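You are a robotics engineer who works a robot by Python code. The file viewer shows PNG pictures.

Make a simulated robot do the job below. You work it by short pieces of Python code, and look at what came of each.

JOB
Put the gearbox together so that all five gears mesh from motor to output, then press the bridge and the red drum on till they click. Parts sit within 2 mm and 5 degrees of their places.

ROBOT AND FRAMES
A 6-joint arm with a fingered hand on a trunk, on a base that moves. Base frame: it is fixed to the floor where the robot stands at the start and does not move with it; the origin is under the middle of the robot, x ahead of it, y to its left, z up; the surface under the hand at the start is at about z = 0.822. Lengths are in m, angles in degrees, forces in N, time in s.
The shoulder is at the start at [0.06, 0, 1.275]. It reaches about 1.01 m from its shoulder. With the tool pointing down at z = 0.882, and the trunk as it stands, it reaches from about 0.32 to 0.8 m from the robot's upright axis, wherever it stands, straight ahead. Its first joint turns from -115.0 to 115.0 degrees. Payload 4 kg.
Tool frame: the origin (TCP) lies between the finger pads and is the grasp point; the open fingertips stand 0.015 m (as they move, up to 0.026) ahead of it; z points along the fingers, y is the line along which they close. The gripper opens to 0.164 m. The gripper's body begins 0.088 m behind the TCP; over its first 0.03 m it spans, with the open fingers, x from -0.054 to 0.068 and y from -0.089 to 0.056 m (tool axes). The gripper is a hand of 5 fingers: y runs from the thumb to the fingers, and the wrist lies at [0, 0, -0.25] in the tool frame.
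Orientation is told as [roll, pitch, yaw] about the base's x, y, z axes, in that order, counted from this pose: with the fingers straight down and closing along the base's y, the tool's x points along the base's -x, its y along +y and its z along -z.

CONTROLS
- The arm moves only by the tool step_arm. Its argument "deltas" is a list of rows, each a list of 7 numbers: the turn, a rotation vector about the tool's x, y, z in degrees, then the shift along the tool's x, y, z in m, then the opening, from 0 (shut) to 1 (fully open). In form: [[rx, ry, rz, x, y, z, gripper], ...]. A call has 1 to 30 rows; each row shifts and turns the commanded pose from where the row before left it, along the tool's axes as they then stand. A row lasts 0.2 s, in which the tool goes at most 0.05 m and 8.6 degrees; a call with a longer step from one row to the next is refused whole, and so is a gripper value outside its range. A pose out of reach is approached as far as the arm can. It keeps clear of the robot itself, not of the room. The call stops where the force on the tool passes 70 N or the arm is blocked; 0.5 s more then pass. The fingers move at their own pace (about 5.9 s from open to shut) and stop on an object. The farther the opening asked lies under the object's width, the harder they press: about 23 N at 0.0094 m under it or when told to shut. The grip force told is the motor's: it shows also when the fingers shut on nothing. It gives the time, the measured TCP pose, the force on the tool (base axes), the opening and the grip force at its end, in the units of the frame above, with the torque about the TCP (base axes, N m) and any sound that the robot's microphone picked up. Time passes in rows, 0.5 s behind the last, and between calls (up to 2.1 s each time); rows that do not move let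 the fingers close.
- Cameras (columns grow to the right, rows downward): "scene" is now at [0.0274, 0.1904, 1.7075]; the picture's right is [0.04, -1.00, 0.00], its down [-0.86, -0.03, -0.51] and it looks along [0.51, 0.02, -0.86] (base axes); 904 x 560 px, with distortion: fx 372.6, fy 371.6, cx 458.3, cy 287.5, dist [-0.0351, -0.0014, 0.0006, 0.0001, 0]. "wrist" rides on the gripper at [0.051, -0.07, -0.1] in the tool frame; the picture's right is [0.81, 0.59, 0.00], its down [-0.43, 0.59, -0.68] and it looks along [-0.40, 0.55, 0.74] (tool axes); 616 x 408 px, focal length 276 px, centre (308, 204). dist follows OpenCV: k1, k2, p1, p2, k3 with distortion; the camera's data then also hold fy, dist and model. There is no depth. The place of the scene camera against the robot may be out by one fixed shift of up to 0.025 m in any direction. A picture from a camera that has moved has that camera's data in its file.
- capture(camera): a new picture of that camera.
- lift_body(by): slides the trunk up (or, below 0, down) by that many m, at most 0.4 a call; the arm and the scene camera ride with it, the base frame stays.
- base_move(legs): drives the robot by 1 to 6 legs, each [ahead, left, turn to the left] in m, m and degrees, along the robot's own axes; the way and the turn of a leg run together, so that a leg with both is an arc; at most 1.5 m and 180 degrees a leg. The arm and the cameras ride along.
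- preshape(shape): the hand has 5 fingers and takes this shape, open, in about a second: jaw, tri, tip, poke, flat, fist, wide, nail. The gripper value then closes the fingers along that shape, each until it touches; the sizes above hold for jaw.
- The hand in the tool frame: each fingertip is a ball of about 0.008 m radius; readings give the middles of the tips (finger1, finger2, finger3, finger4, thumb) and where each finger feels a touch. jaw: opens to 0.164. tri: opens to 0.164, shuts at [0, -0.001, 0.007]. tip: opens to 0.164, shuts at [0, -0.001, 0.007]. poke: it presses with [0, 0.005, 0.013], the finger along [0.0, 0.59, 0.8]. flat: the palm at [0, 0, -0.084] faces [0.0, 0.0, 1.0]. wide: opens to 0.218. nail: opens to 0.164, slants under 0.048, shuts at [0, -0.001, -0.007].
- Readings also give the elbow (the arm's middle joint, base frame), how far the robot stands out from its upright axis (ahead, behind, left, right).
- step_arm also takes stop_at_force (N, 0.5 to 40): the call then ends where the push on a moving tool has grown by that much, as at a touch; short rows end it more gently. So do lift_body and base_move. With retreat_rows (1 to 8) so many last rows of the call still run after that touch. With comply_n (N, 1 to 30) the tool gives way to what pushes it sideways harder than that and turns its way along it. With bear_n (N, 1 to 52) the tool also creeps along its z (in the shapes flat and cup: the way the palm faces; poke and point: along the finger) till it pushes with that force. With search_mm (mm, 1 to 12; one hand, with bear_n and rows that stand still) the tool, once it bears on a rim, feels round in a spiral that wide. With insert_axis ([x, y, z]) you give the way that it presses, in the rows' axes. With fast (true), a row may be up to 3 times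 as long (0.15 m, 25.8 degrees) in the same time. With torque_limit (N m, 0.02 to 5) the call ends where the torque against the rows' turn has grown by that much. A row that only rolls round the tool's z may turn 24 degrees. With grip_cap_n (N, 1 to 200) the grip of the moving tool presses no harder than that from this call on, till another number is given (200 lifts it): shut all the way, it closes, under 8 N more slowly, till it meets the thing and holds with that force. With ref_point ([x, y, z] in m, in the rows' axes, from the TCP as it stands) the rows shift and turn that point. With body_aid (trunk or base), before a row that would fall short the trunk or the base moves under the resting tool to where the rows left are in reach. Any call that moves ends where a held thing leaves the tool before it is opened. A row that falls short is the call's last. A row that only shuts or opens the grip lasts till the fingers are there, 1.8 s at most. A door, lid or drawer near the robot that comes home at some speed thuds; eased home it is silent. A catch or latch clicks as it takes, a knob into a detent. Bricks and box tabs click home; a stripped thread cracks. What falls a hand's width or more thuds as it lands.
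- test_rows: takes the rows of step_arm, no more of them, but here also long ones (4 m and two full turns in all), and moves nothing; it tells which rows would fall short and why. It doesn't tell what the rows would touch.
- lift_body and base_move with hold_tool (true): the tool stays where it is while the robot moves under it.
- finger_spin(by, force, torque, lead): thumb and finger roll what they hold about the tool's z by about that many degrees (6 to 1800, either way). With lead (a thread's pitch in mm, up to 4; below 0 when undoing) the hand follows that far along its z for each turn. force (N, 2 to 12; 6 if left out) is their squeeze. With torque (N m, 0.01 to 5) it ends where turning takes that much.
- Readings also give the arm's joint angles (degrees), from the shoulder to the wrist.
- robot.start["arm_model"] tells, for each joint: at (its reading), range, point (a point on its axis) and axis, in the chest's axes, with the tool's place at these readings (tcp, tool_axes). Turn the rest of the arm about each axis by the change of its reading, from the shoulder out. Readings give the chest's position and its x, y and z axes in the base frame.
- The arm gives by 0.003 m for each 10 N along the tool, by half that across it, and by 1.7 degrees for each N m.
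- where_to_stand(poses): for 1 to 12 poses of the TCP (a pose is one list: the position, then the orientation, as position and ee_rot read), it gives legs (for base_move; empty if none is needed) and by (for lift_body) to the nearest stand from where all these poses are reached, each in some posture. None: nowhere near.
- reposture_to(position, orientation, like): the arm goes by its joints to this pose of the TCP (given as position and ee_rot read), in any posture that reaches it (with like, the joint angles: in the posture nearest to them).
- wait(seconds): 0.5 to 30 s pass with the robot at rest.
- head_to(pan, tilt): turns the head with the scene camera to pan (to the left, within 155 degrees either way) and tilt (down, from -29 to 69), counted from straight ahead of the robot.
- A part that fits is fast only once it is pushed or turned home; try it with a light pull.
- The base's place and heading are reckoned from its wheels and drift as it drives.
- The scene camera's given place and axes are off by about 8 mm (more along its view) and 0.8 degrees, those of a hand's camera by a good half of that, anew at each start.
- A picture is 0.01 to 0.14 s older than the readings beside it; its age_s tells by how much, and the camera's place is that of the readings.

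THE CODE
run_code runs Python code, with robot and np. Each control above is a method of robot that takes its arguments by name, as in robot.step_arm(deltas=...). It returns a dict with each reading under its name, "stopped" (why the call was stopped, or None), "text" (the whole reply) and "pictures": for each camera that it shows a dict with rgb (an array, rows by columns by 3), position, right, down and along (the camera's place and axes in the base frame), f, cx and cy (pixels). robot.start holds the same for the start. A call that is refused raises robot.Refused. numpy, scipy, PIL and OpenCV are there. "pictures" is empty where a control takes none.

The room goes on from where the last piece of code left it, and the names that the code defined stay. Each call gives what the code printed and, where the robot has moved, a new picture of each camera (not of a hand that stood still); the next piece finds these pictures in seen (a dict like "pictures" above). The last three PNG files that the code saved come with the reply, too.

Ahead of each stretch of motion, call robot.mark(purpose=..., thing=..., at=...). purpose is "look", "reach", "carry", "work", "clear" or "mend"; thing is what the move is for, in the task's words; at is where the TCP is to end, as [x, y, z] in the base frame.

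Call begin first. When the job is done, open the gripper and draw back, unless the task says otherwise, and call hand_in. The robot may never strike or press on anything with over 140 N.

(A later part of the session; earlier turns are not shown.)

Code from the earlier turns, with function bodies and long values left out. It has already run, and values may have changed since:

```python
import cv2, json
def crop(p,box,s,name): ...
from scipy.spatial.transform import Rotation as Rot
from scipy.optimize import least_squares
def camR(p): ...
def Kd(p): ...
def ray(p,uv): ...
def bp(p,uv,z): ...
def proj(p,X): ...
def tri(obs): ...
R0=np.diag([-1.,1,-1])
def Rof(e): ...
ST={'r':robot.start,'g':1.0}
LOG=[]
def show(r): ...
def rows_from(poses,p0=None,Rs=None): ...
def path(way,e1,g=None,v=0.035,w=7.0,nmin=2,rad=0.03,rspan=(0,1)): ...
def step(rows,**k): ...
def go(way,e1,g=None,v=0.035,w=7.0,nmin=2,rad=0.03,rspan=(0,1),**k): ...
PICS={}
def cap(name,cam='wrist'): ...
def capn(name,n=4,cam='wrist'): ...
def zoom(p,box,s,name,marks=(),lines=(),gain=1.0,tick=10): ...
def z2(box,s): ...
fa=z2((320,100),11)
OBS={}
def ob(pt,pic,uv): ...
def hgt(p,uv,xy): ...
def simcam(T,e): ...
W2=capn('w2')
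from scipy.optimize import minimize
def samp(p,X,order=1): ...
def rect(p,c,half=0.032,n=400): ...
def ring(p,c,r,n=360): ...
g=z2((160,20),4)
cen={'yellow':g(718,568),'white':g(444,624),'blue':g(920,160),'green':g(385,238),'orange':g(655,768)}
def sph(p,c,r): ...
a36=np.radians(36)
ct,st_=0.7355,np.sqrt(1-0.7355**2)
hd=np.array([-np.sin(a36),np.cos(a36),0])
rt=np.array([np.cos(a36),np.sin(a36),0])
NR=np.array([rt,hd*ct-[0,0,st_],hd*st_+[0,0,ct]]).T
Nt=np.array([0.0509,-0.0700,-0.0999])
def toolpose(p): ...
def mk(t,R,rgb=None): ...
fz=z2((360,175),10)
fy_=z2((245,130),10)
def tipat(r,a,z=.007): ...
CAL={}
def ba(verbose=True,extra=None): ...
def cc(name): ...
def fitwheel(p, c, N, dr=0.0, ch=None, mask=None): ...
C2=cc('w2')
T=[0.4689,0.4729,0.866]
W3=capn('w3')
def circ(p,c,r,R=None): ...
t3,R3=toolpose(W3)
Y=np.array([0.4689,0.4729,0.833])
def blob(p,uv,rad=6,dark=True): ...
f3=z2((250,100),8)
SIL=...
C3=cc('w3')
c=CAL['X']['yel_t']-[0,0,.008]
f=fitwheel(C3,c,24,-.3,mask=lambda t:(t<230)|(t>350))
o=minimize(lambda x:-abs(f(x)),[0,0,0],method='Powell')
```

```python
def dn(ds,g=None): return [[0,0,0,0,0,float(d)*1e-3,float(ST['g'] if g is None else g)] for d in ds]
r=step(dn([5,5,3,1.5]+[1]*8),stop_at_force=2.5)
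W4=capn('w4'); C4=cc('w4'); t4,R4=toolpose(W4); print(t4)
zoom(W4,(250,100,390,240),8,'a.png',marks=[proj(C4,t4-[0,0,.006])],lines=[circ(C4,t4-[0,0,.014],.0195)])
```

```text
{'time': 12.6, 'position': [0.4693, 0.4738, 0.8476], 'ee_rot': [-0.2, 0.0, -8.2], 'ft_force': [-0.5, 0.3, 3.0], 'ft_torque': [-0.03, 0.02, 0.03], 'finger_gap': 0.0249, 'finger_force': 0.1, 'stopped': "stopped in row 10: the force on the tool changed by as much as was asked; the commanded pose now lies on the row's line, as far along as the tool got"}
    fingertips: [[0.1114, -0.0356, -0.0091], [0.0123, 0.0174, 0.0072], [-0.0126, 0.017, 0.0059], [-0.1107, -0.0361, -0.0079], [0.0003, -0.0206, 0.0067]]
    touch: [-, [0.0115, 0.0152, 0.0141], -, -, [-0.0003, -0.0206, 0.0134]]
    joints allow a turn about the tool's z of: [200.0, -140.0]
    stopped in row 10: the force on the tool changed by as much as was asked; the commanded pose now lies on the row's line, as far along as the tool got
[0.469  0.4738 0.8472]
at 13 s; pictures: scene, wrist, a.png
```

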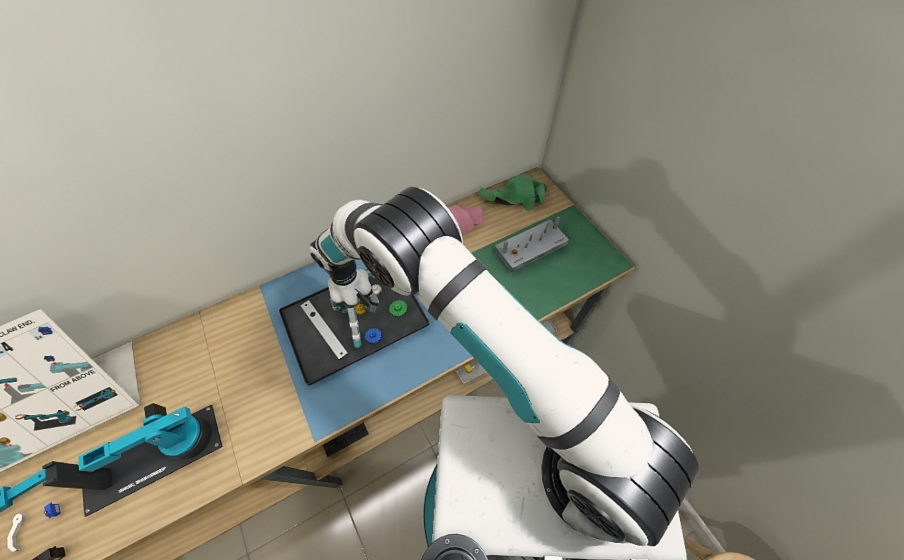

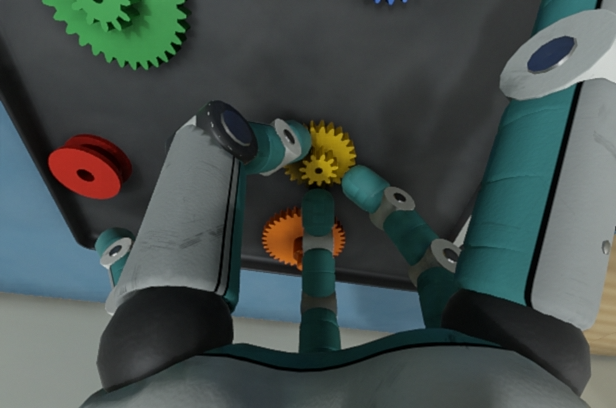

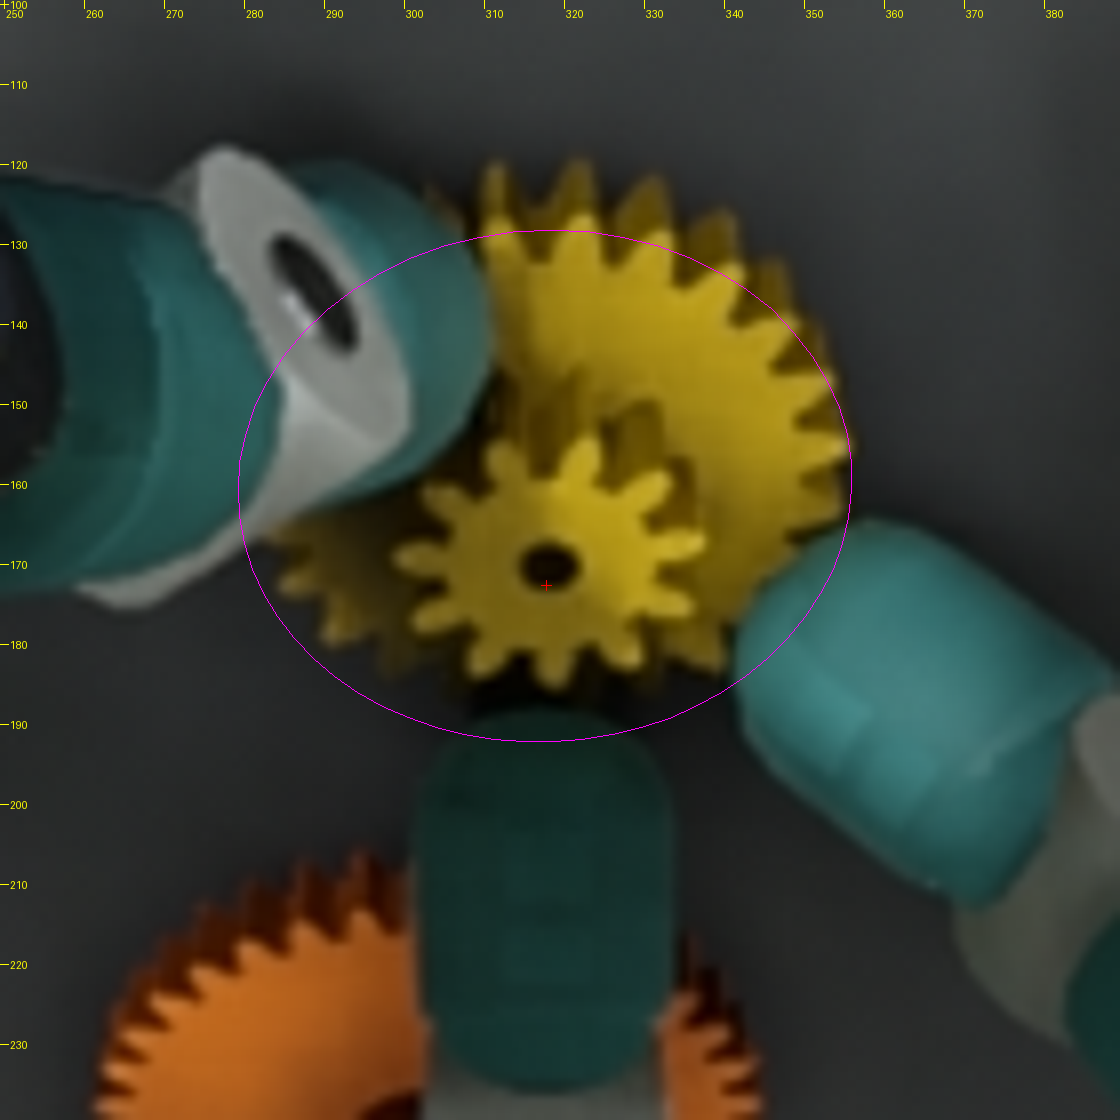

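```python
r=step(dn([-0.6,0,0,0],g=0),grip_cap_n=9)
W5=capn('w5'); C5=cc('w5'); t5,R5=toolpose(W5); print(t5)
zoom(W5,(250,100,390,240),8,'a.png',marks=[proj(C5,t5-[0,0,.006])],lines=[circ(C5,t5-[0,0,.014],.0195)],gain=1.3)
```

```text
{'time': 14.5, 'position': [0.4693, 0.4736, 0.848], 'ee_rot': [-0.2, 0.1, -8.2], 'ft_force': [0.3, -0.8, 1.3], 'ft_torque': [-0.03, 0.06, 0.01], 'finger_gap': 0.02, 'finger_force': 8.9, 'stopped': None}
    mean force: [0.1, -0.51, 2.54]
    fingertips: [[0.0937, -0.0301, 0.0032], [0.0123, 0.0174, 0.0072], [-0.0111, 0.0151, 0.0074], [-0.0942, -0.0307, 0.0029], [-0.0001, -0.0193, 0.0065]]
    touch: [-, [0.0116, 0.015, 0.0158], [-0.0103, 0.0143, 0.0158], -, [0.0002, -0.0201, 0.0155]]
    joints allow a turn about the tool's z of: [200.0, -140.0]
[0.469  0.4736 0.8476]
at 15 s; pictures: scene, wrist, a.png
```

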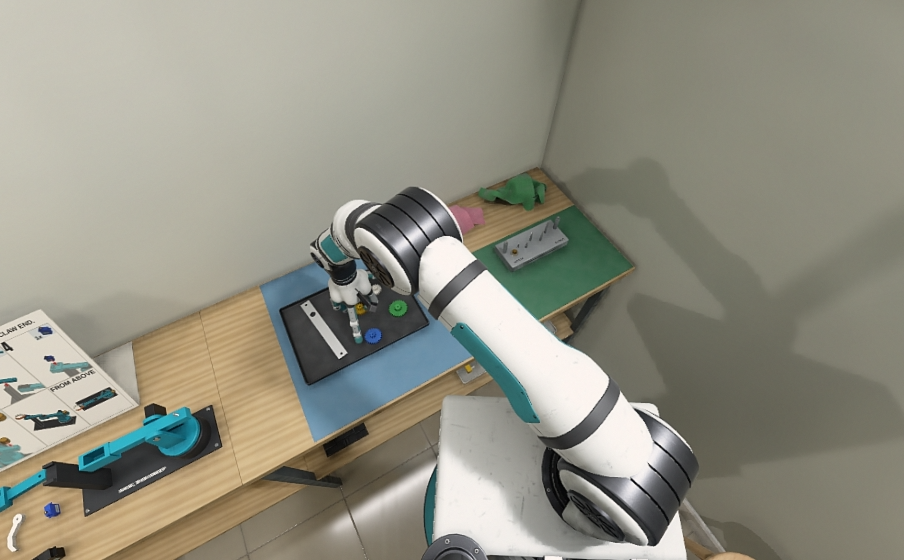

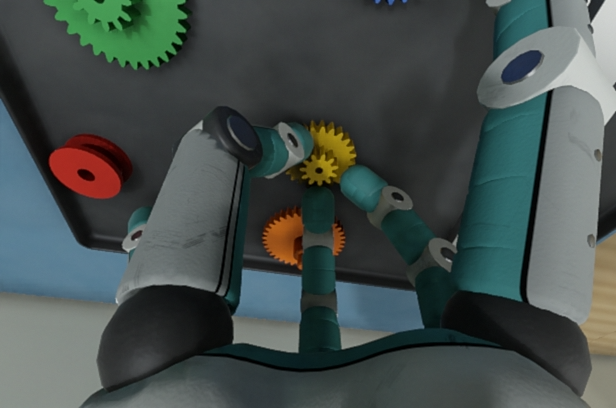

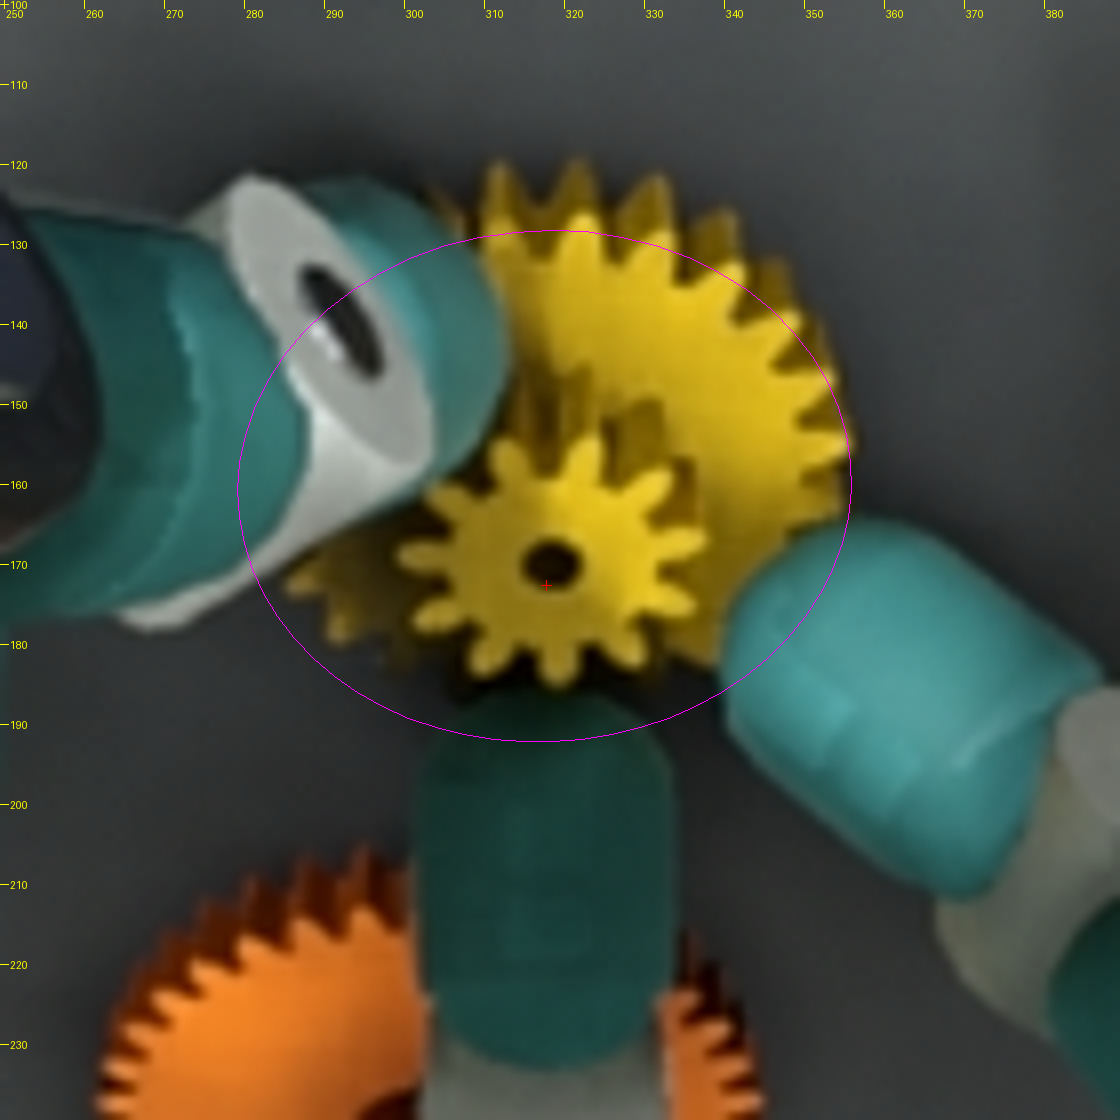

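```python
r=step(dn([-0.5,-0.5,0,0],g=0))
W5=capn('w5'); C5=cc('w5'); t5,R5=toolpose(W5); print(t5)
zoom(W5,(250,100,390,240),8,'a.png',marks=[proj(C5,t5-[0,0,.006])],lines=[circ(C5,t5-[0,0,.014],.0195)],gain=1.3)
```

```text
{'time': 15.5, 'position': [0.4693, 0.4736, 0.8481], 'ee_rot': [-0.1, 0.1, -8.2], 'ft_force': [0.4, -0.7, 1.7], 'ft_torque': [-0.02, 0.04, 0.0], 'finger_gap': 0.02, 'finger_force': 9.7, 'stopped': None}
    mean force: [0.24, 0.23, 1.02]
    fingertips: [[0.09, -0.0291, 0.0047], [0.0123, 0.0174, 0.0072], [-0.0111, 0.0151, 0.0074], [-0.0888, -0.0286, 0.0049], [-0.0001, -0.0193, 0.0065]]
    touch: [-, [0.0119, 0.0149, 0.016], [-0.0114, 0.0142, 0.016], -, [0.0002, -0.0201, 0.0159]]
    joints allow a turn about the tool's z of: [200.0, -140.0]
[0.4696 0.4738 0.8477]
at 16 s; pictures: scene, wrist, a.png
```

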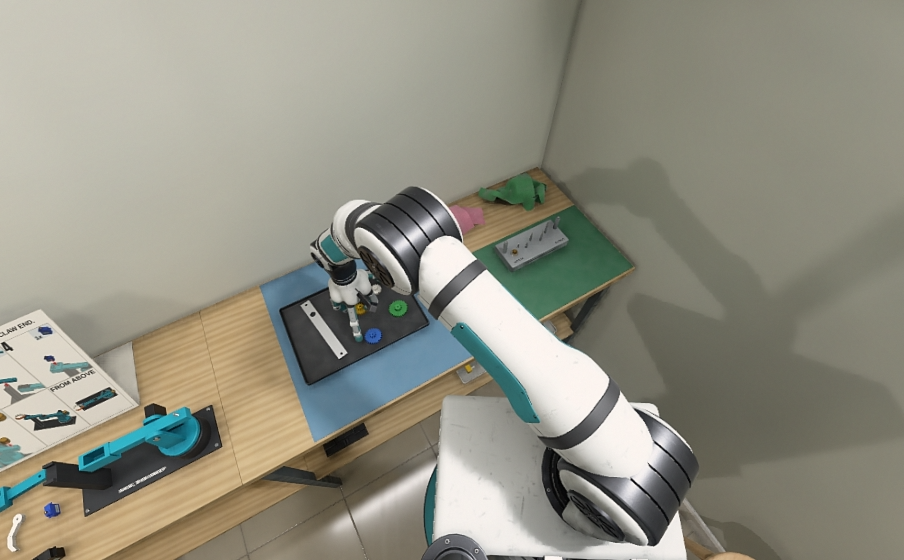

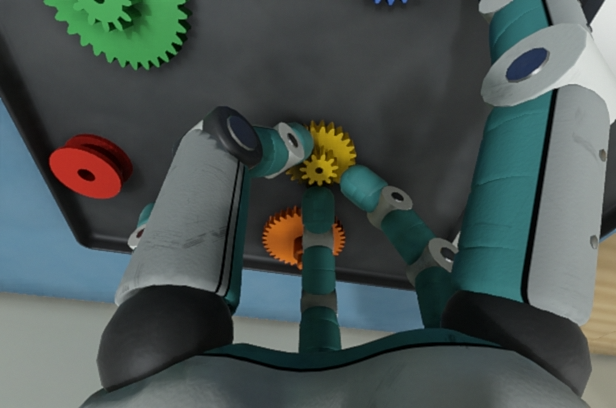

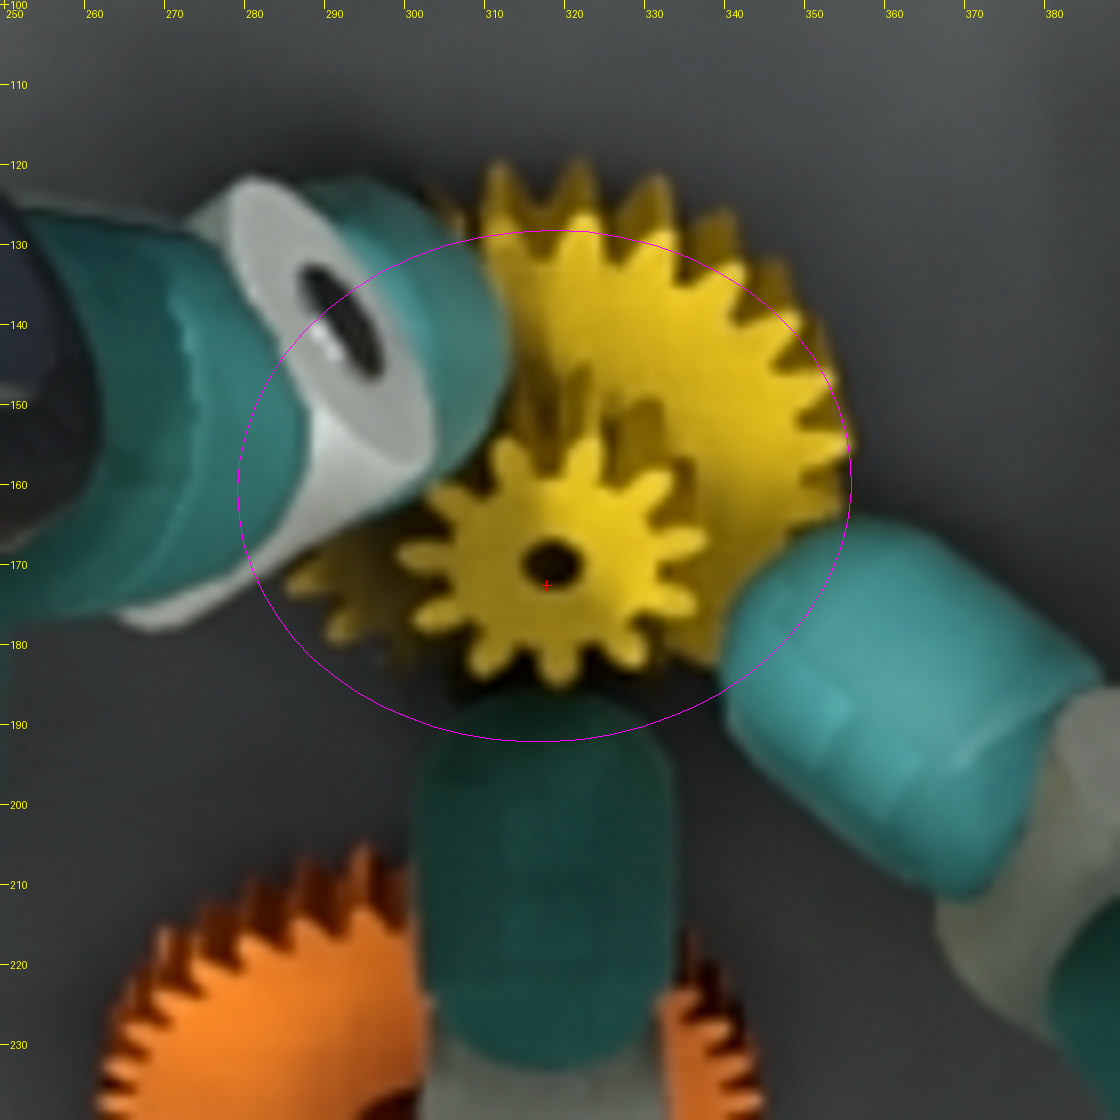

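```python
robot.mark(purpose='carry',thing='yellow gear',at=[0.682,0.046,0.872])
r=step(dn([-0.5,-0.5,-0.7,-1.3],g=0))
W6=capn('w6'); C6=cc('w6'); t6,R6=toolpose(W6); print(t6)
zoom(W6,(250,100,390,240),8,'a.png',marks=[proj(C6,t6-[0,0,.008])],lines=[circ(C6,t6-[0,0,.016],.0195)],gain=1.3)
```

```text
{'time': 16.6, 'position': [0.4703, 0.472, 0.8508], 'ee_rot': [-0.1, 0.0, -8.2], 'ft_force': [0.7, -0.4, -0.5], 'ft_torque': [0.03, -0.02, -0.01], 'finger_gap': 0.0197, 'finger_force': 9.0, 'stopped': None}
    fingertips: [[0.09, -0.0291, 0.0047], [0.0123, 0.0174, 0.0072], [-0.0115, 0.0163, 0.0069], [-0.0888, -0.0286, 0.0049], [-0.0001, -0.0193, 0.0065]]
    touch: [-, [0.0118, 0.0156, 0.0164], [-0.0106, 0.0141, 0.0153], -, [0.0008, -0.0204, 0.016]]
    joints allow a turn about the tool's z of: [200.0, -140.0]
[0.4696 0.4727 0.8509]
at 17 s; pictures: scene, wrist, a.png
```

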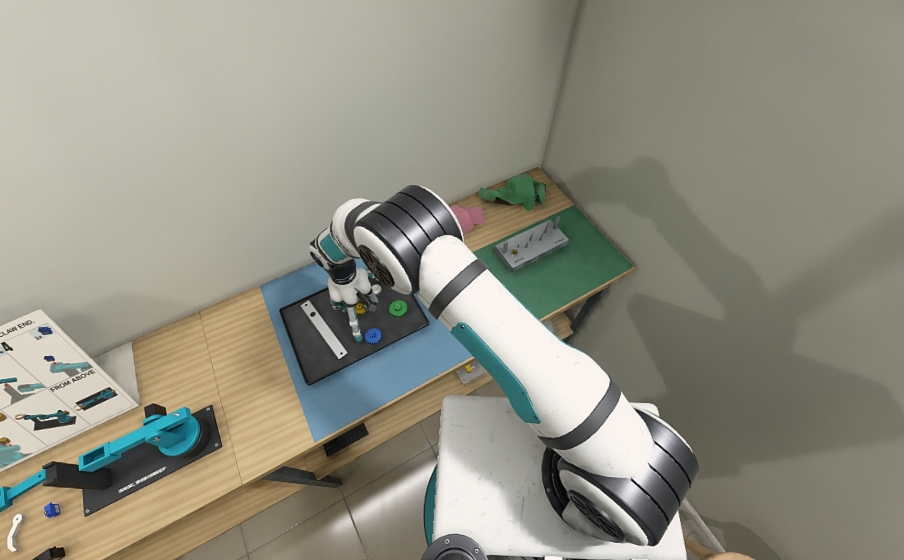

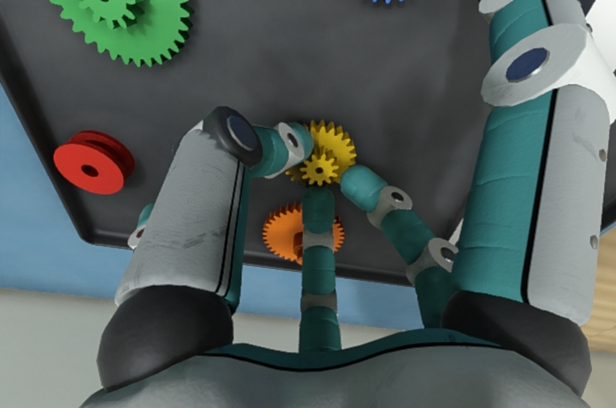

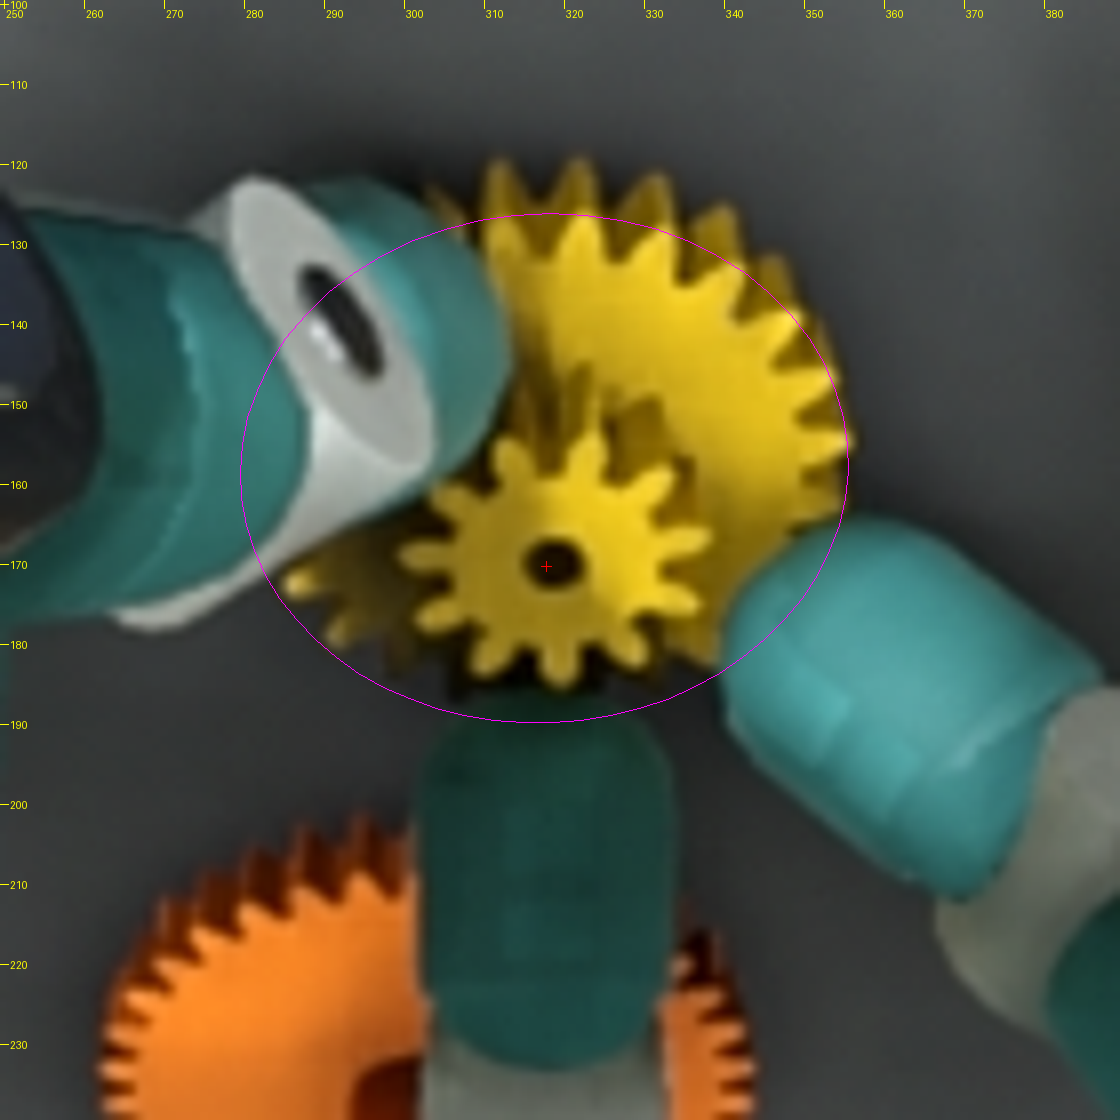

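```python
def sync(p):
    t,R=toolpose(p); ST['r']=dict(ST['r']); ST['r']['position']=t.tolist(); ST['r']['ee_rot']=Rot.from_matrix(R@R0).as_euler('xyz',degrees=True).tolist()
ob('yel_t','w4',blob(W4,(317.8,170.2),6)); ob('red_t','w4',blob(W4,(85,175),11)); ob('red_t','w6',blob(W6,(89,171),11))
sync(W6)
r=go([[0.4696,0.4727,0.95],[0.6824,0.0462,0.95],[0.6824,0.0462,0.925]],[0,0,-58],rad=0.07)
W7=capn('w7'); C7=cc('w7'); print(toolpose(W7)[0])
zoom(W7,(240,50,440,220),6,'a.png',marks=[proj(C7,CAL['X'][k]) for k in ('motor_t','s1_t','s2_t','p1_t','p1_c')],gain=1.3)
```

```text
{'time': 20.9, 'position': [0.6825, 0.0456, 0.9233], 'ee_rot': [-0.2, 0.1, -58.0], 'ft_force': [-0.4, -0.2, 0.1], 'ft_torque': [0.01, 0.0, 0.03], 'finger_gap': 0.0197, 'finger_force': 8.5, 'stopped': None}
    fingertips: [[0.09, -0.0291, 0.0047], [0.0123, 0.0174, 0.0072], [-0.0115, 0.0163, 0.0069], [-0.0888, -0.0286, 0.0049], [-0.0001, -0.0193, 0.0065]]
    touch: [-, [0.0124, 0.0143, 0.016], [-0.0115, 0.0141, 0.0164], -, [-0.0003, -0.0198, 0.0157]]
    joints allow a turn about the tool's z of: [200.0, -140.0]
[0.6821 0.0454 0.9231]
at 21 s; pictures: scene, wrist, a.png
```

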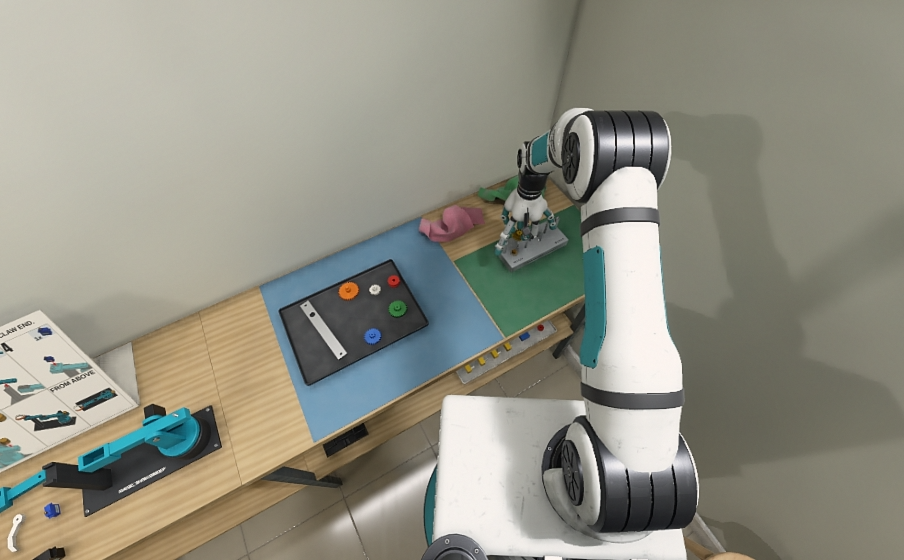

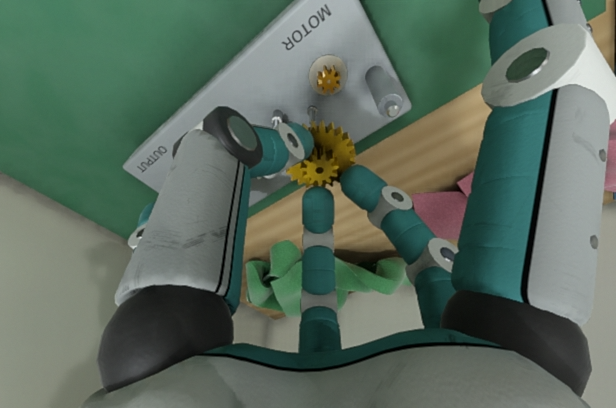

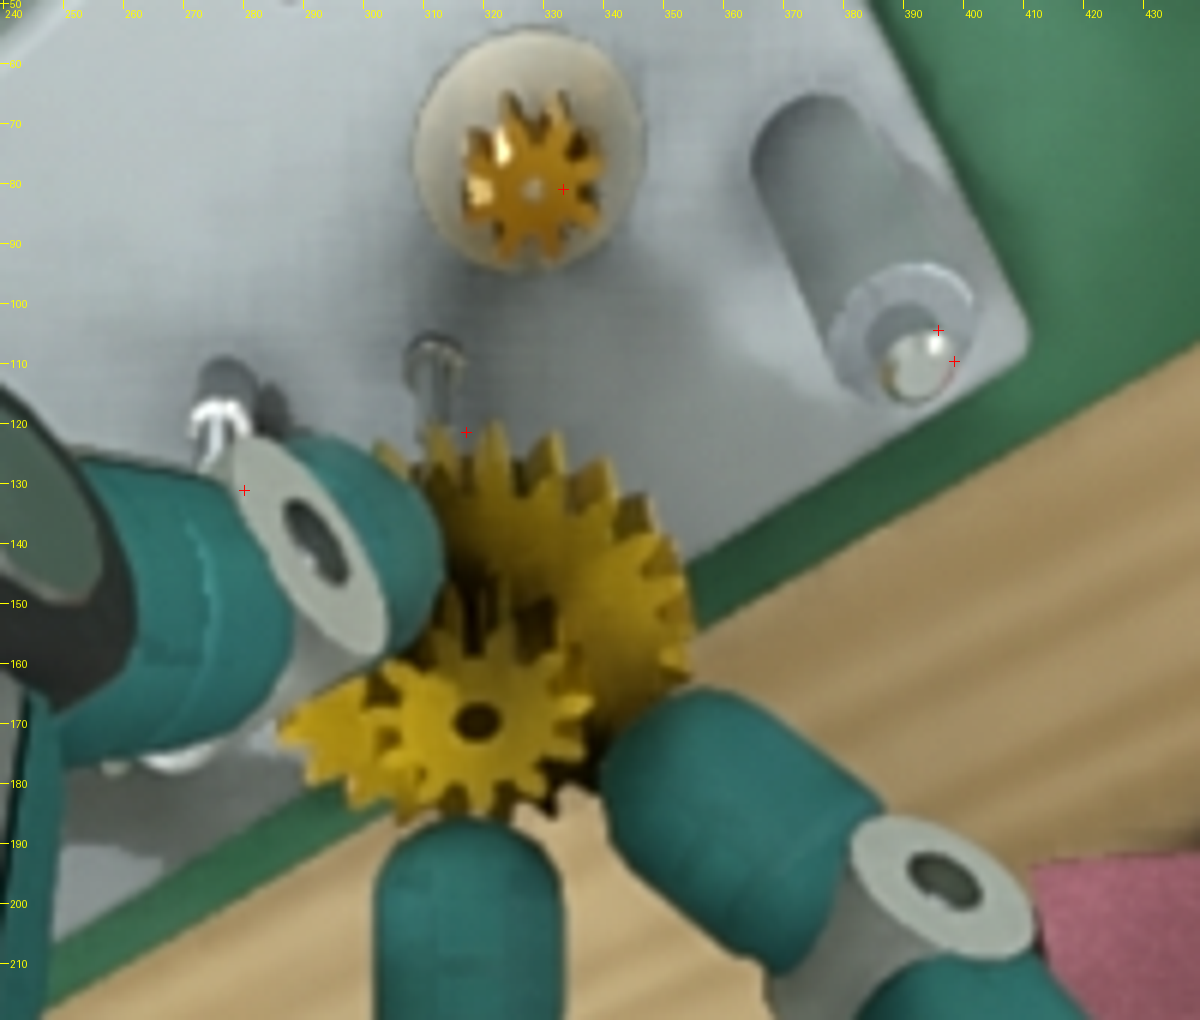

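```python
f7=z2((240,50),6)
ob('motor_t','w7',f7(533,188)); ob('p1_t','w7',f7(918,368)); ob('p1_c','w7',f7(901,333)); ob('s2_c','w7',f7(220,428)); ob('s1_c','w7',f7(434,369)); ob('s1_c','w1',fa(457,455))
ba()
for k,o in OBS.items():
    if k in CAL['X']: print(k,{a:(proj(cc(a),CAL['X'][k])-uv).round(1).tolist() for a,uv in o.items()})
zoom(W7,(260,50,360,135),12,'a.png',gain=1.2)
```

```text
[-5.9122  1.5508 -4.1267 -0.3506 -0.5038  0.0011  8.8319] [0.6166 0.7614 0.9929 0.1784 0.2428 0.1549 0.23  ] 11.607684613988742 153
w0 [ 0.37 -0.08  0.17  0.04 -0.04 -0.14]
w1 [-0.36 -0.22 -0.17 -0.02  0.04  0.01]
w2 [-0.04 -0.12 -0.08 -0.02  0.    0.01]
w3 [-0.29 -0.01  0.27 -0.01 -0.01 -0.03]
w4 [ 0.39 -0.36 -0.15  0.01  0.01 -0.02]
w6 [-0.05  0.49 -0.12  0.01  0.01  0.04]
w7 [ 0.03  0.5   0.11 -0.   -0.03  0.04]
motor_t [0.6584 0.0545 0.8606]
s1_t [0.6801 0.0437 0.8666]
s2_t [0.681  0.0208 0.8744]
p1_t [0.6608 0.0832 0.8998]
p1_c [0.6606 0.0831 0.8938]
cA [0.6082 0.0624 0.8471]
s2_c [0.6806 0.0204 0.8613]
red_t [0.559  0.3923 0.8368]
white_t [0.5317 0.4432 0.8371]
or_t [0.5244 0.5179 0.8464]
yel_t [0.4699 0.474  0.838 ]
s1_c [0.6795 0.0435 0.8528]
motor_t {'w1': [0.1, 0.0], 'w0': [0.0, -0.3], 'w7': [0.0, 0.1]}
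s1_t {'w1': [-0.0, -0.1], 'w0': [-0.0, 0.2]}
s2_t {'w1': [-0.0, -0.2], 'w0': [-0.0, 0.2]}
p1_t {'w1': [-0.1, 0.2], 'w0': [-0.4, 0.2], 'w7': [0.0, -0.3]}
p1_c {'w1': [-0.0, 0.2], 'w0': [-0.3, -0.4], 'w7': [0.1, -0.1]}
cA {'w1': [-0.1, -0.2], 'w0': [-0.0, 0.5]}
s2_c {'w1': [0.1, 0.0], 'w0': [0.4, -0.4], 'w7': [-0.0, 0.3]}
red_t {'w0': [0.1, 0.0], 'w2': [-0.1, 0.1], 'w3': [-0.2, 0.0], 'w4': [0.1, -0.1], 'w6': [0.2, 0.0]}
white_t {'w0': [-0.0, 0.0], 'w2': [0.0, -0.0]}
or_t {'w0': [-0.1, 0.3], 'w2': [0.0, -0.1]}
yel_t {'w2': [0.0, -0.1], 'w3': [0.4, -0.0], 'w4': [-0.3, 0.1]}
s1_c {'w7': [0.0, 0.2], 'w1': [0.1, -0.3]}
at 21 s; pictures: a.png
```

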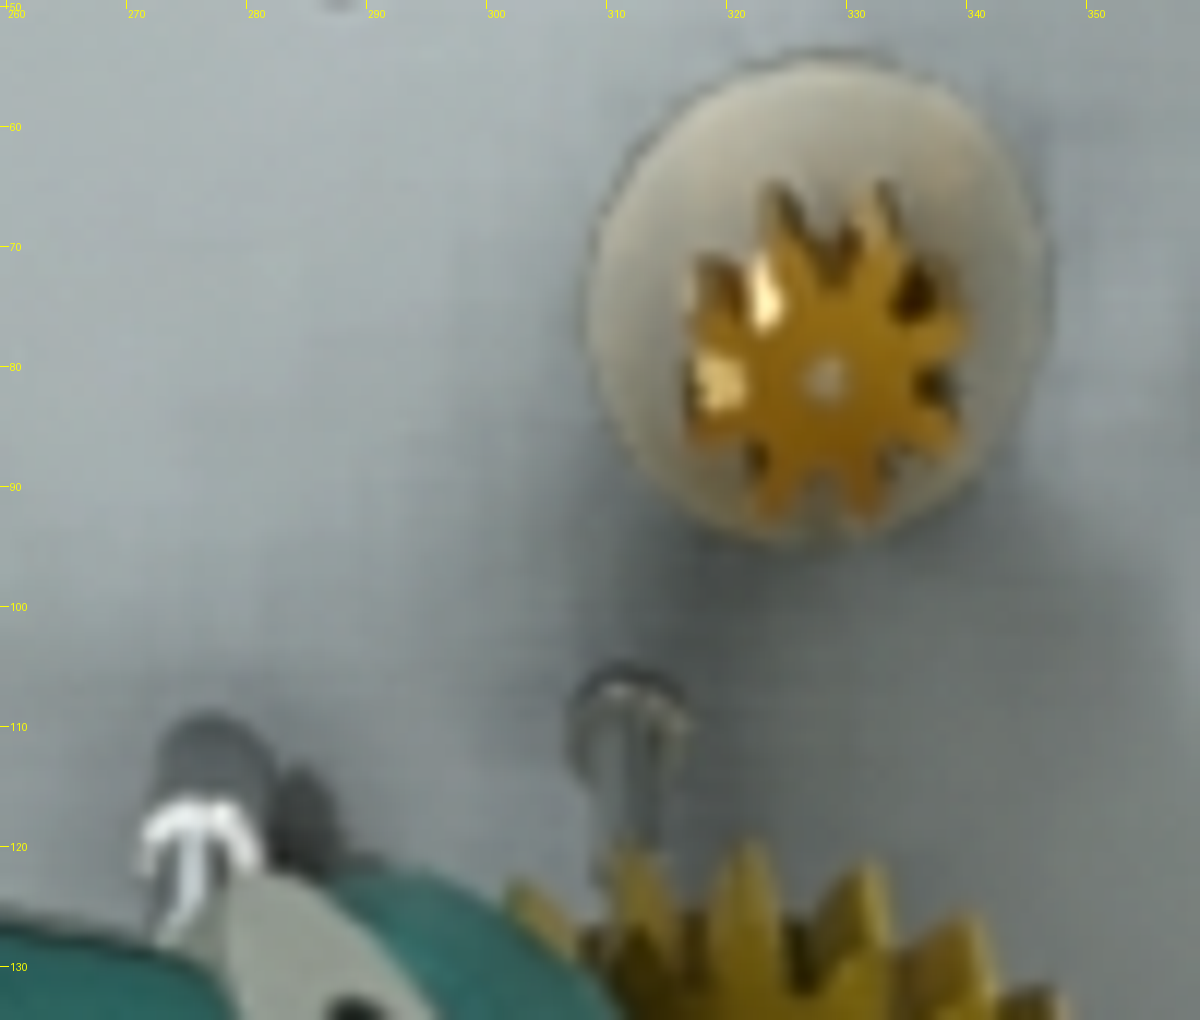

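```python
def tcam(rgb=None): return mk(CAL['t'],CAL['R'],rgb)
def fitgear(p,c0,rings,hole=None,up=1,tilt=False,freez=True,dr=None):
    # rings: (N, height above wheel top, tip pixels); up=+1 base frame, -1 tool frame
    ph0=[];idx=[]
    for N,h,uvs in rings:
        P=bp(p,uvs,c0[2]+up*h).reshape(-1,3)-c0; a=np.arctan2(P[:,1],P[:,0]); ph=np.angle(np.exp(1j*N*a).sum())/N; ph0.append(ph); idx.append(np.round((a-ph)*N/2/np.pi))
    def res(x):
        c=c0+x[:3]*1e-3; R=Rot.from_rotvec([x[3],x[4],0],degrees=True).as_matrix(); o=[x[3:5]/(5 if tilt else .01),[x[2]/(20 if freez else .01)],[(x[5]-(dr or 0))/(.5 if dr is None else .01)]]
        for (N,h,uvs),i,ph in zip(rings,idx,x[6:]):
            a=np.radians(ph)+i*2*np.pi/N; r=(N*.75+1.5+x[5])*1e-3
            o.append((proj(p,c+np.c_[r*np.cos(a),r*np.sin(a),up*h+0*a]@R.T)-uvs).ravel()/.4)
        if hole is not None: o.append((proj(p,c+R@[0,0,up*.008])-hole)/.2)
        return np.concatenate(o)
    s=least_squares(res,np.r_[np.zeros(6),np.degrees(ph0)])
    return dict(c=c0+s.x[:3]*1e-3,tilt=s.x[3:5].round(2),dr=s.x[5].round(2),ph=s.x[6:].round(2),rms=round(float(np.sqrt((s.fun**2).mean())*.4),2))
wt=[f3(*q) for q in [(500,218),(583,213),(664,231),(738,262),(795,313),(835,375),(851,443),(287,585),(330,640)]]
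pt=[f3(*q) for q in [(506,435),(596,433),(672,468),(711,537),(699,608),(643,665),(562,687),(478,675),(416,625),(399,555),(430,485)]]
h6=blob(W6,(318.7,170),6); print(h6,blob(W7,(318.7,170),6))
for kw in (dict(freez=False),dict(),dict(tilt=True)):
    print(fitgear(tcam(),np.array([0,0,.016]),[(24,0,wt),(11,.008,pt)],h6,up=-1,**kw))
fm=z2((260,50),12)
mt=[fm(*q) for q in [(772,245),(885,243),(966,318),(960,440),(870,521),(765,521),(690,438),(692,325)]]
print(fitgear(cc('w7'),CAL['X']['motor_t'],[(8,0,mt)],freez=False))
```

```text
(np.float64(318.77466269493607), np.float64(170.09444541790782)) (np.float64(319.18423893486863), np.float64(169.72724001439366))
{'c': array([0.0006, 0.0001, 0.016 ]), 'tilt': array([ 0., -0.]), 'dr': np.float64(0.0), 'ph': array([-4.57, -8.53]), 'rms': 0.33}
{'c': array([0.0005, 0.0002, 0.0161]), 'tilt': array([ 0., -0.]), 'dr': np.float64(0.02), 'ph': array([-4.57, -8.53]), 'rms': 0.33}
{'c': array([0.0004, 0.0004, 0.0166]), 'tilt': array([ 1.02, -0.14]), 'dr': np.float64(0.1), 'ph': array([-4.37, -8.34]), 'rms': 0.31}
{'c': array([0.6587, 0.0544, 0.8606]), 'tilt': array([0., 0.]), 'dr': np.float64(-0.39), 'ph': array([18.85]), 'rms': 0.23}
at 21 s; pictures: none, as the robot has not moved
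```

```python
def over(X,off,yaw,z):
    T=np.array(X,float)-Rof([0,0,yaw])@np.array([off[0],off[1],0]); T[2]=z; return T
sync(W7)
T=over([0.6797,0.0436,0],[0.0007,0.0002],-54.5,0.894); print(T)
r=go([T],[0,0,-54.5],nmin=5)
W8=capn('w8'); C8=cc('w8'); print(toolpose(W8)[0],blob(W8,(318.7,170),6))
zoom(W8,(270,60,430,200),7,'a.png',marks=[proj(C8,CAL['X'][k]) for k in ('motor_t','s1_t','s2_t','p1_t','p1_c')],gain=1.3)
```

```text
[0.6799 0.0429 0.894 ]
{'time': 22.1, 'position': [0.6814, 0.0445, 0.895], 'ee_rot': [0.1, 0.4, -54.5], 'ft_force': [-0.2, -0.1, -0.3], 'ft_torque': [-0.02, -0.01, -0.03], 'finger_gap': 0.0197, 'finger_force': 9.1, 'stopped': None}
    fingertips: [[0.09, -0.0291, 0.0047], [0.0123, 0.0174, 0.0072], [-0.0115, 0.0163, 0.0069], [-0.0888, -0.0286, 0.0049], [-0.0001, -0.0193, 0.0065]]
    touch: [-, [0.0123, 0.0148, 0.0154], [-0.011, 0.0139, 0.0161], -, [-0.0004, -0.0198, 0.0157]]
    joints allow a turn about the tool's z of: [200.0, -140.0]
[0.6817 0.0446 0.895 ] (np.float64(319.10447251621713), np.float64(169.75862068965517))
at 22 s; pictures: scene, wrist, a.png
```

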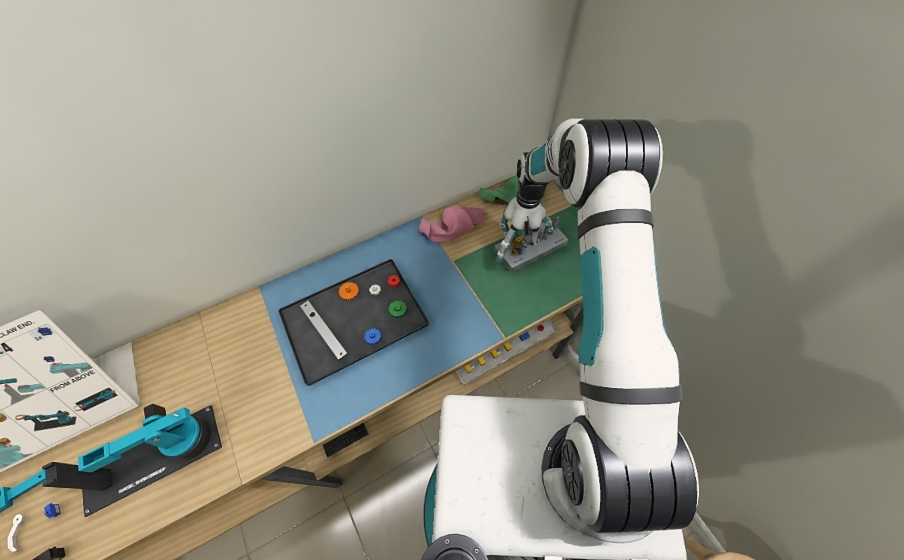

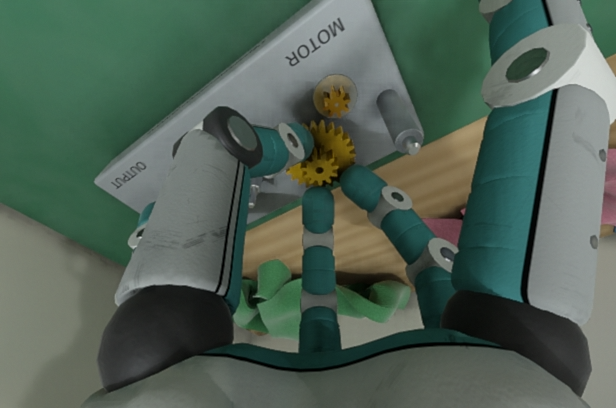

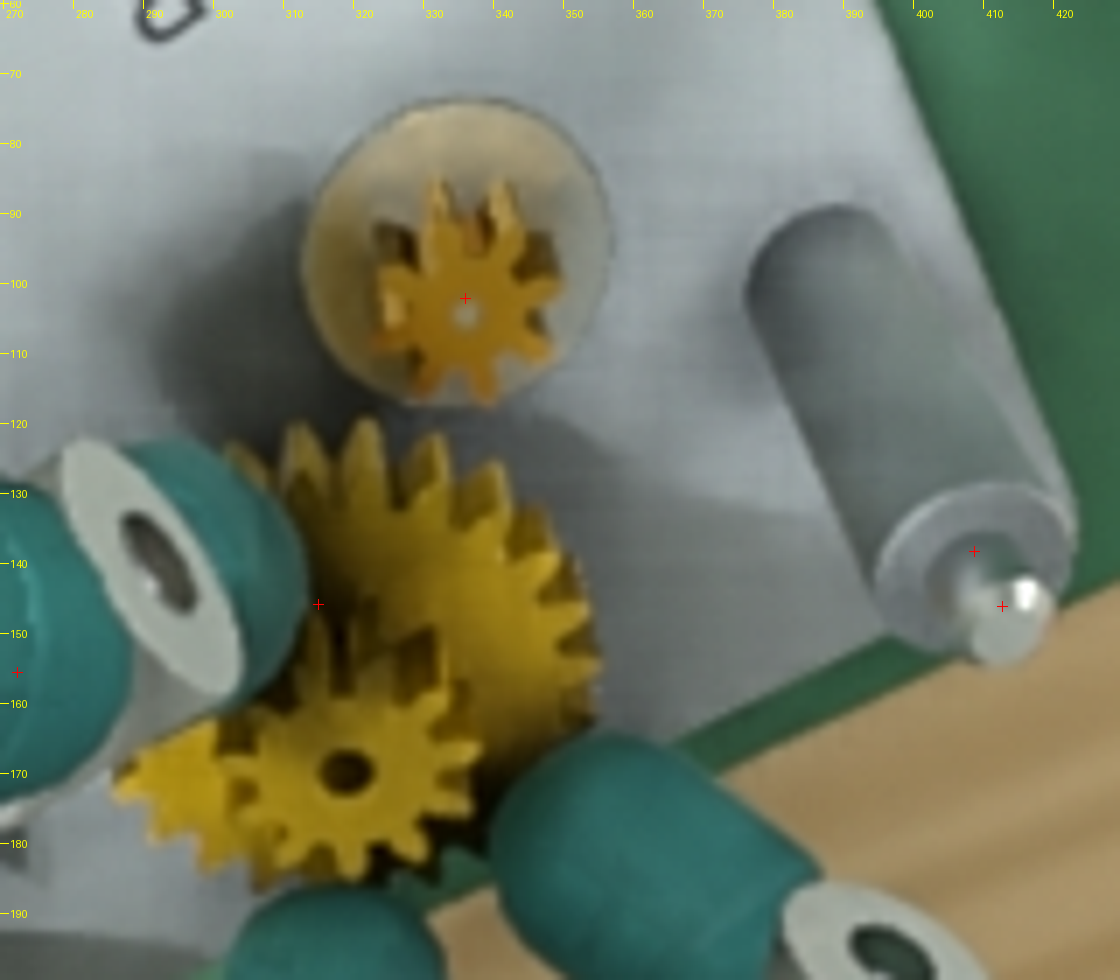

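```python
f8=z2((270,60),7)
ob('motor_t','w8',f8(466,315)); ob('p1_t','w8',f8(1010,620)); ob('p1_c','w8',f8(976,569))
ba()
def rel(pic,X,off):
    t,R=CAL['tp'][pic]; return np.array(X)-(t+R@np.array(off))
s1=.5*(CAL['X']['s1_t']+CAL['X']['s1_c']); s1[2]=CAL['X']['s1_t'][2]
hh=bp(tcam(),blob(W8,(318.7,170),6),0.008); print(hh)
print(rel('w8',s1,[hh[0],hh[1],.023]), np.linalg.norm((s1-CAL['X']['motor_t'])[:2]))
print(Rot.from_matrix(CAL['tp']['w8'][1]@R0).as_euler('xyz',degrees=True))
```

```text
[-5.7802  1.5313 -3.9454 -0.4234 -0.5434 -0.0472  8.8324] [0.5797 0.7538 0.9745 0.1707 0.2284 0.1498 0.23  ] 13.363529392236952 165
w0 [ 0.38 -0.12  0.16  0.03 -0.04 -0.13]
w1 [-0.22 -0.08 -0.04 -0.    0.03  0.01]
w2 [-0.07 -0.16 -0.11 -0.02  0.01  0.01]
w3 [-0.27  0.01  0.29 -0.01 -0.01 -0.03]
w4 [ 0.43 -0.34 -0.14  0.01  0.01 -0.02]
w6 [-0.03  0.51 -0.1   0.01  0.01  0.05]
w7 [ 0.29  0.61  0.3  -0.01 -0.03  0.04]
w8 [-0.47 -0.13 -0.33  0.    0.01  0.  ]
motor_t [0.6587 0.0544 0.8611]
s1_t [0.6804 0.0437 0.8669]
s2_t [0.6812 0.0208 0.8748]
p1_t [0.661  0.0834 0.8998]
p1_c [0.6608 0.0831 0.8941]
cA [0.6086 0.0625 0.8473]
s2_c [0.6809 0.0204 0.8617]
red_t [0.5592 0.3924 0.8367]
white_t [0.532  0.4433 0.837 ]
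or_t [0.5247 0.5181 0.8463]
yel_t [0.4702 0.4743 0.8376]
s1_c [0.6798 0.0435 0.8531]
[0.0008 0.0002 0.008 ]
[-0.0008 -0.0017 -0.0048] 0.023966742801938626
[  0.0627   0.4089 -54.4285]
at 22 s; pictures: none, as the robot has not moved
```

```python
def drows(ds,g=None,yaw=None):
    # shifts in base mm; yaw steps in base degrees
    R=Rof([0,0,ST['r']['ee_rot'][2]]); rows=[]
    for i,d in enumerate(ds):
        y=0 if yaw is None else yaw[i]
        rows.append([0,0,float(-y),*map(float,R.T@np.array(d,float)*1e-3),float(ST['g'] if g is None else g)]); R=Rot.from_euler('z',y,degrees=True).as_matrix()@R
    return rows
def track(new,old,keys,half=9):
    out={}
    A=cv2.GaussianBlur(PICS[old]['rgb'],(0,0),.6);B=cv2.GaussianBlur(PICS[new]['rgb'],(0,0),.6)
    for k in keys:
        uv=np.array(OBS[k][old]); X=CAL['X'][k]; pr=proj(cc(new),X); s=4
        Co,Cn=cc(old),cc(new); q=np.array([[0,0,0],[.004,0,0],[0,.004,0]])+X
        M=cv2.getAffineTransform((proj(Cn,q)-pr).astype('f4'),(proj(Co,q)-proj(Co,X)).astype('f4'))[:,:2]
        gy,gx=np.mgrid[-half*s:half*s+1,-half*s:half*s+1]/s; P=np.stack([gx,gy],-1)@M.T+uv
        T_=cv2.remap(A,P[...,0].astype('f4'),P[...,1].astype('f4'),cv2.INTER_CUBIC); H=half+7
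        gy,gx=np.mgrid[-H*s:H*s+1,-H*s:H*s+1]/s
        I_=cv2.remap(B,(gx+pr[0]).astype('f4'),(gy+pr[1]).astype('f4'),cv2.INTER_CUBIC)
        m=cv2.matchTemplate(I_,T_,cv2.TM_CCOEFF_NORMED); j,i=np.unravel_index(m.argmax(),m.shape); w=pr+np.array([i,j])/s-7
        out[k]=(w.round(2),round(float(m.max()),2))
        if m.max()>.8: ob(k,new,tuple(w))
    return out
r=step(drows([(-.5,-1.1,-1.2),(-.3,-.6,-1.3)]))
W9=capn('w9'); print(track('w9','w8',['motor_t','p1_t','p1_c'])); ba(False)
def s1_(): 
    s=.5*(CAL['X']['s1_t']+CAL['X']['s1_c']); s[2]=CAL['X']['s1_t'][2]; return s
print(rel('w9',s1_(),[hh[0],hh[1],.023]))
```

```text
{'time': 22.8, 'position': [0.6813, 0.0425, 0.8916], 'ee_rot': [0.1, 0.3, -54.3], 'ft_force': [-0.5, -0.3, 0.4], 'ft_torque': [0.04, -0.01, 0.0], 'finger_gap': 0.0197, 'finger_force': 8.8, 'stopped': None}
    fingertips: [[0.09, -0.0291, 0.0047], [0.0123, 0.0174, 0.0072], [-0.0115, 0.0163, 0.0069], [-0.0888, -0.0286, 0.0049], [-0.0001, -0.0193, 0.0065]]
    touch: [-, [0.0127, 0.0156, 0.016], [-0.0112, 0.0142, 0.0164], -, [0.0, -0.0201, 0.0158]]
    joints allow a turn about the tool's z of: [200.0, -140.0]
{'motor_t': (array([340.11, 108.4 ]), 0.94), 'p1_t': (array([419.95, 153.81]), 0.89), 'p1_c': (array([415.19, 146.44]), 0.93)}
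[-0.0004  0.     -0.0012]
at 23 s; pictures: scene, wrist
```

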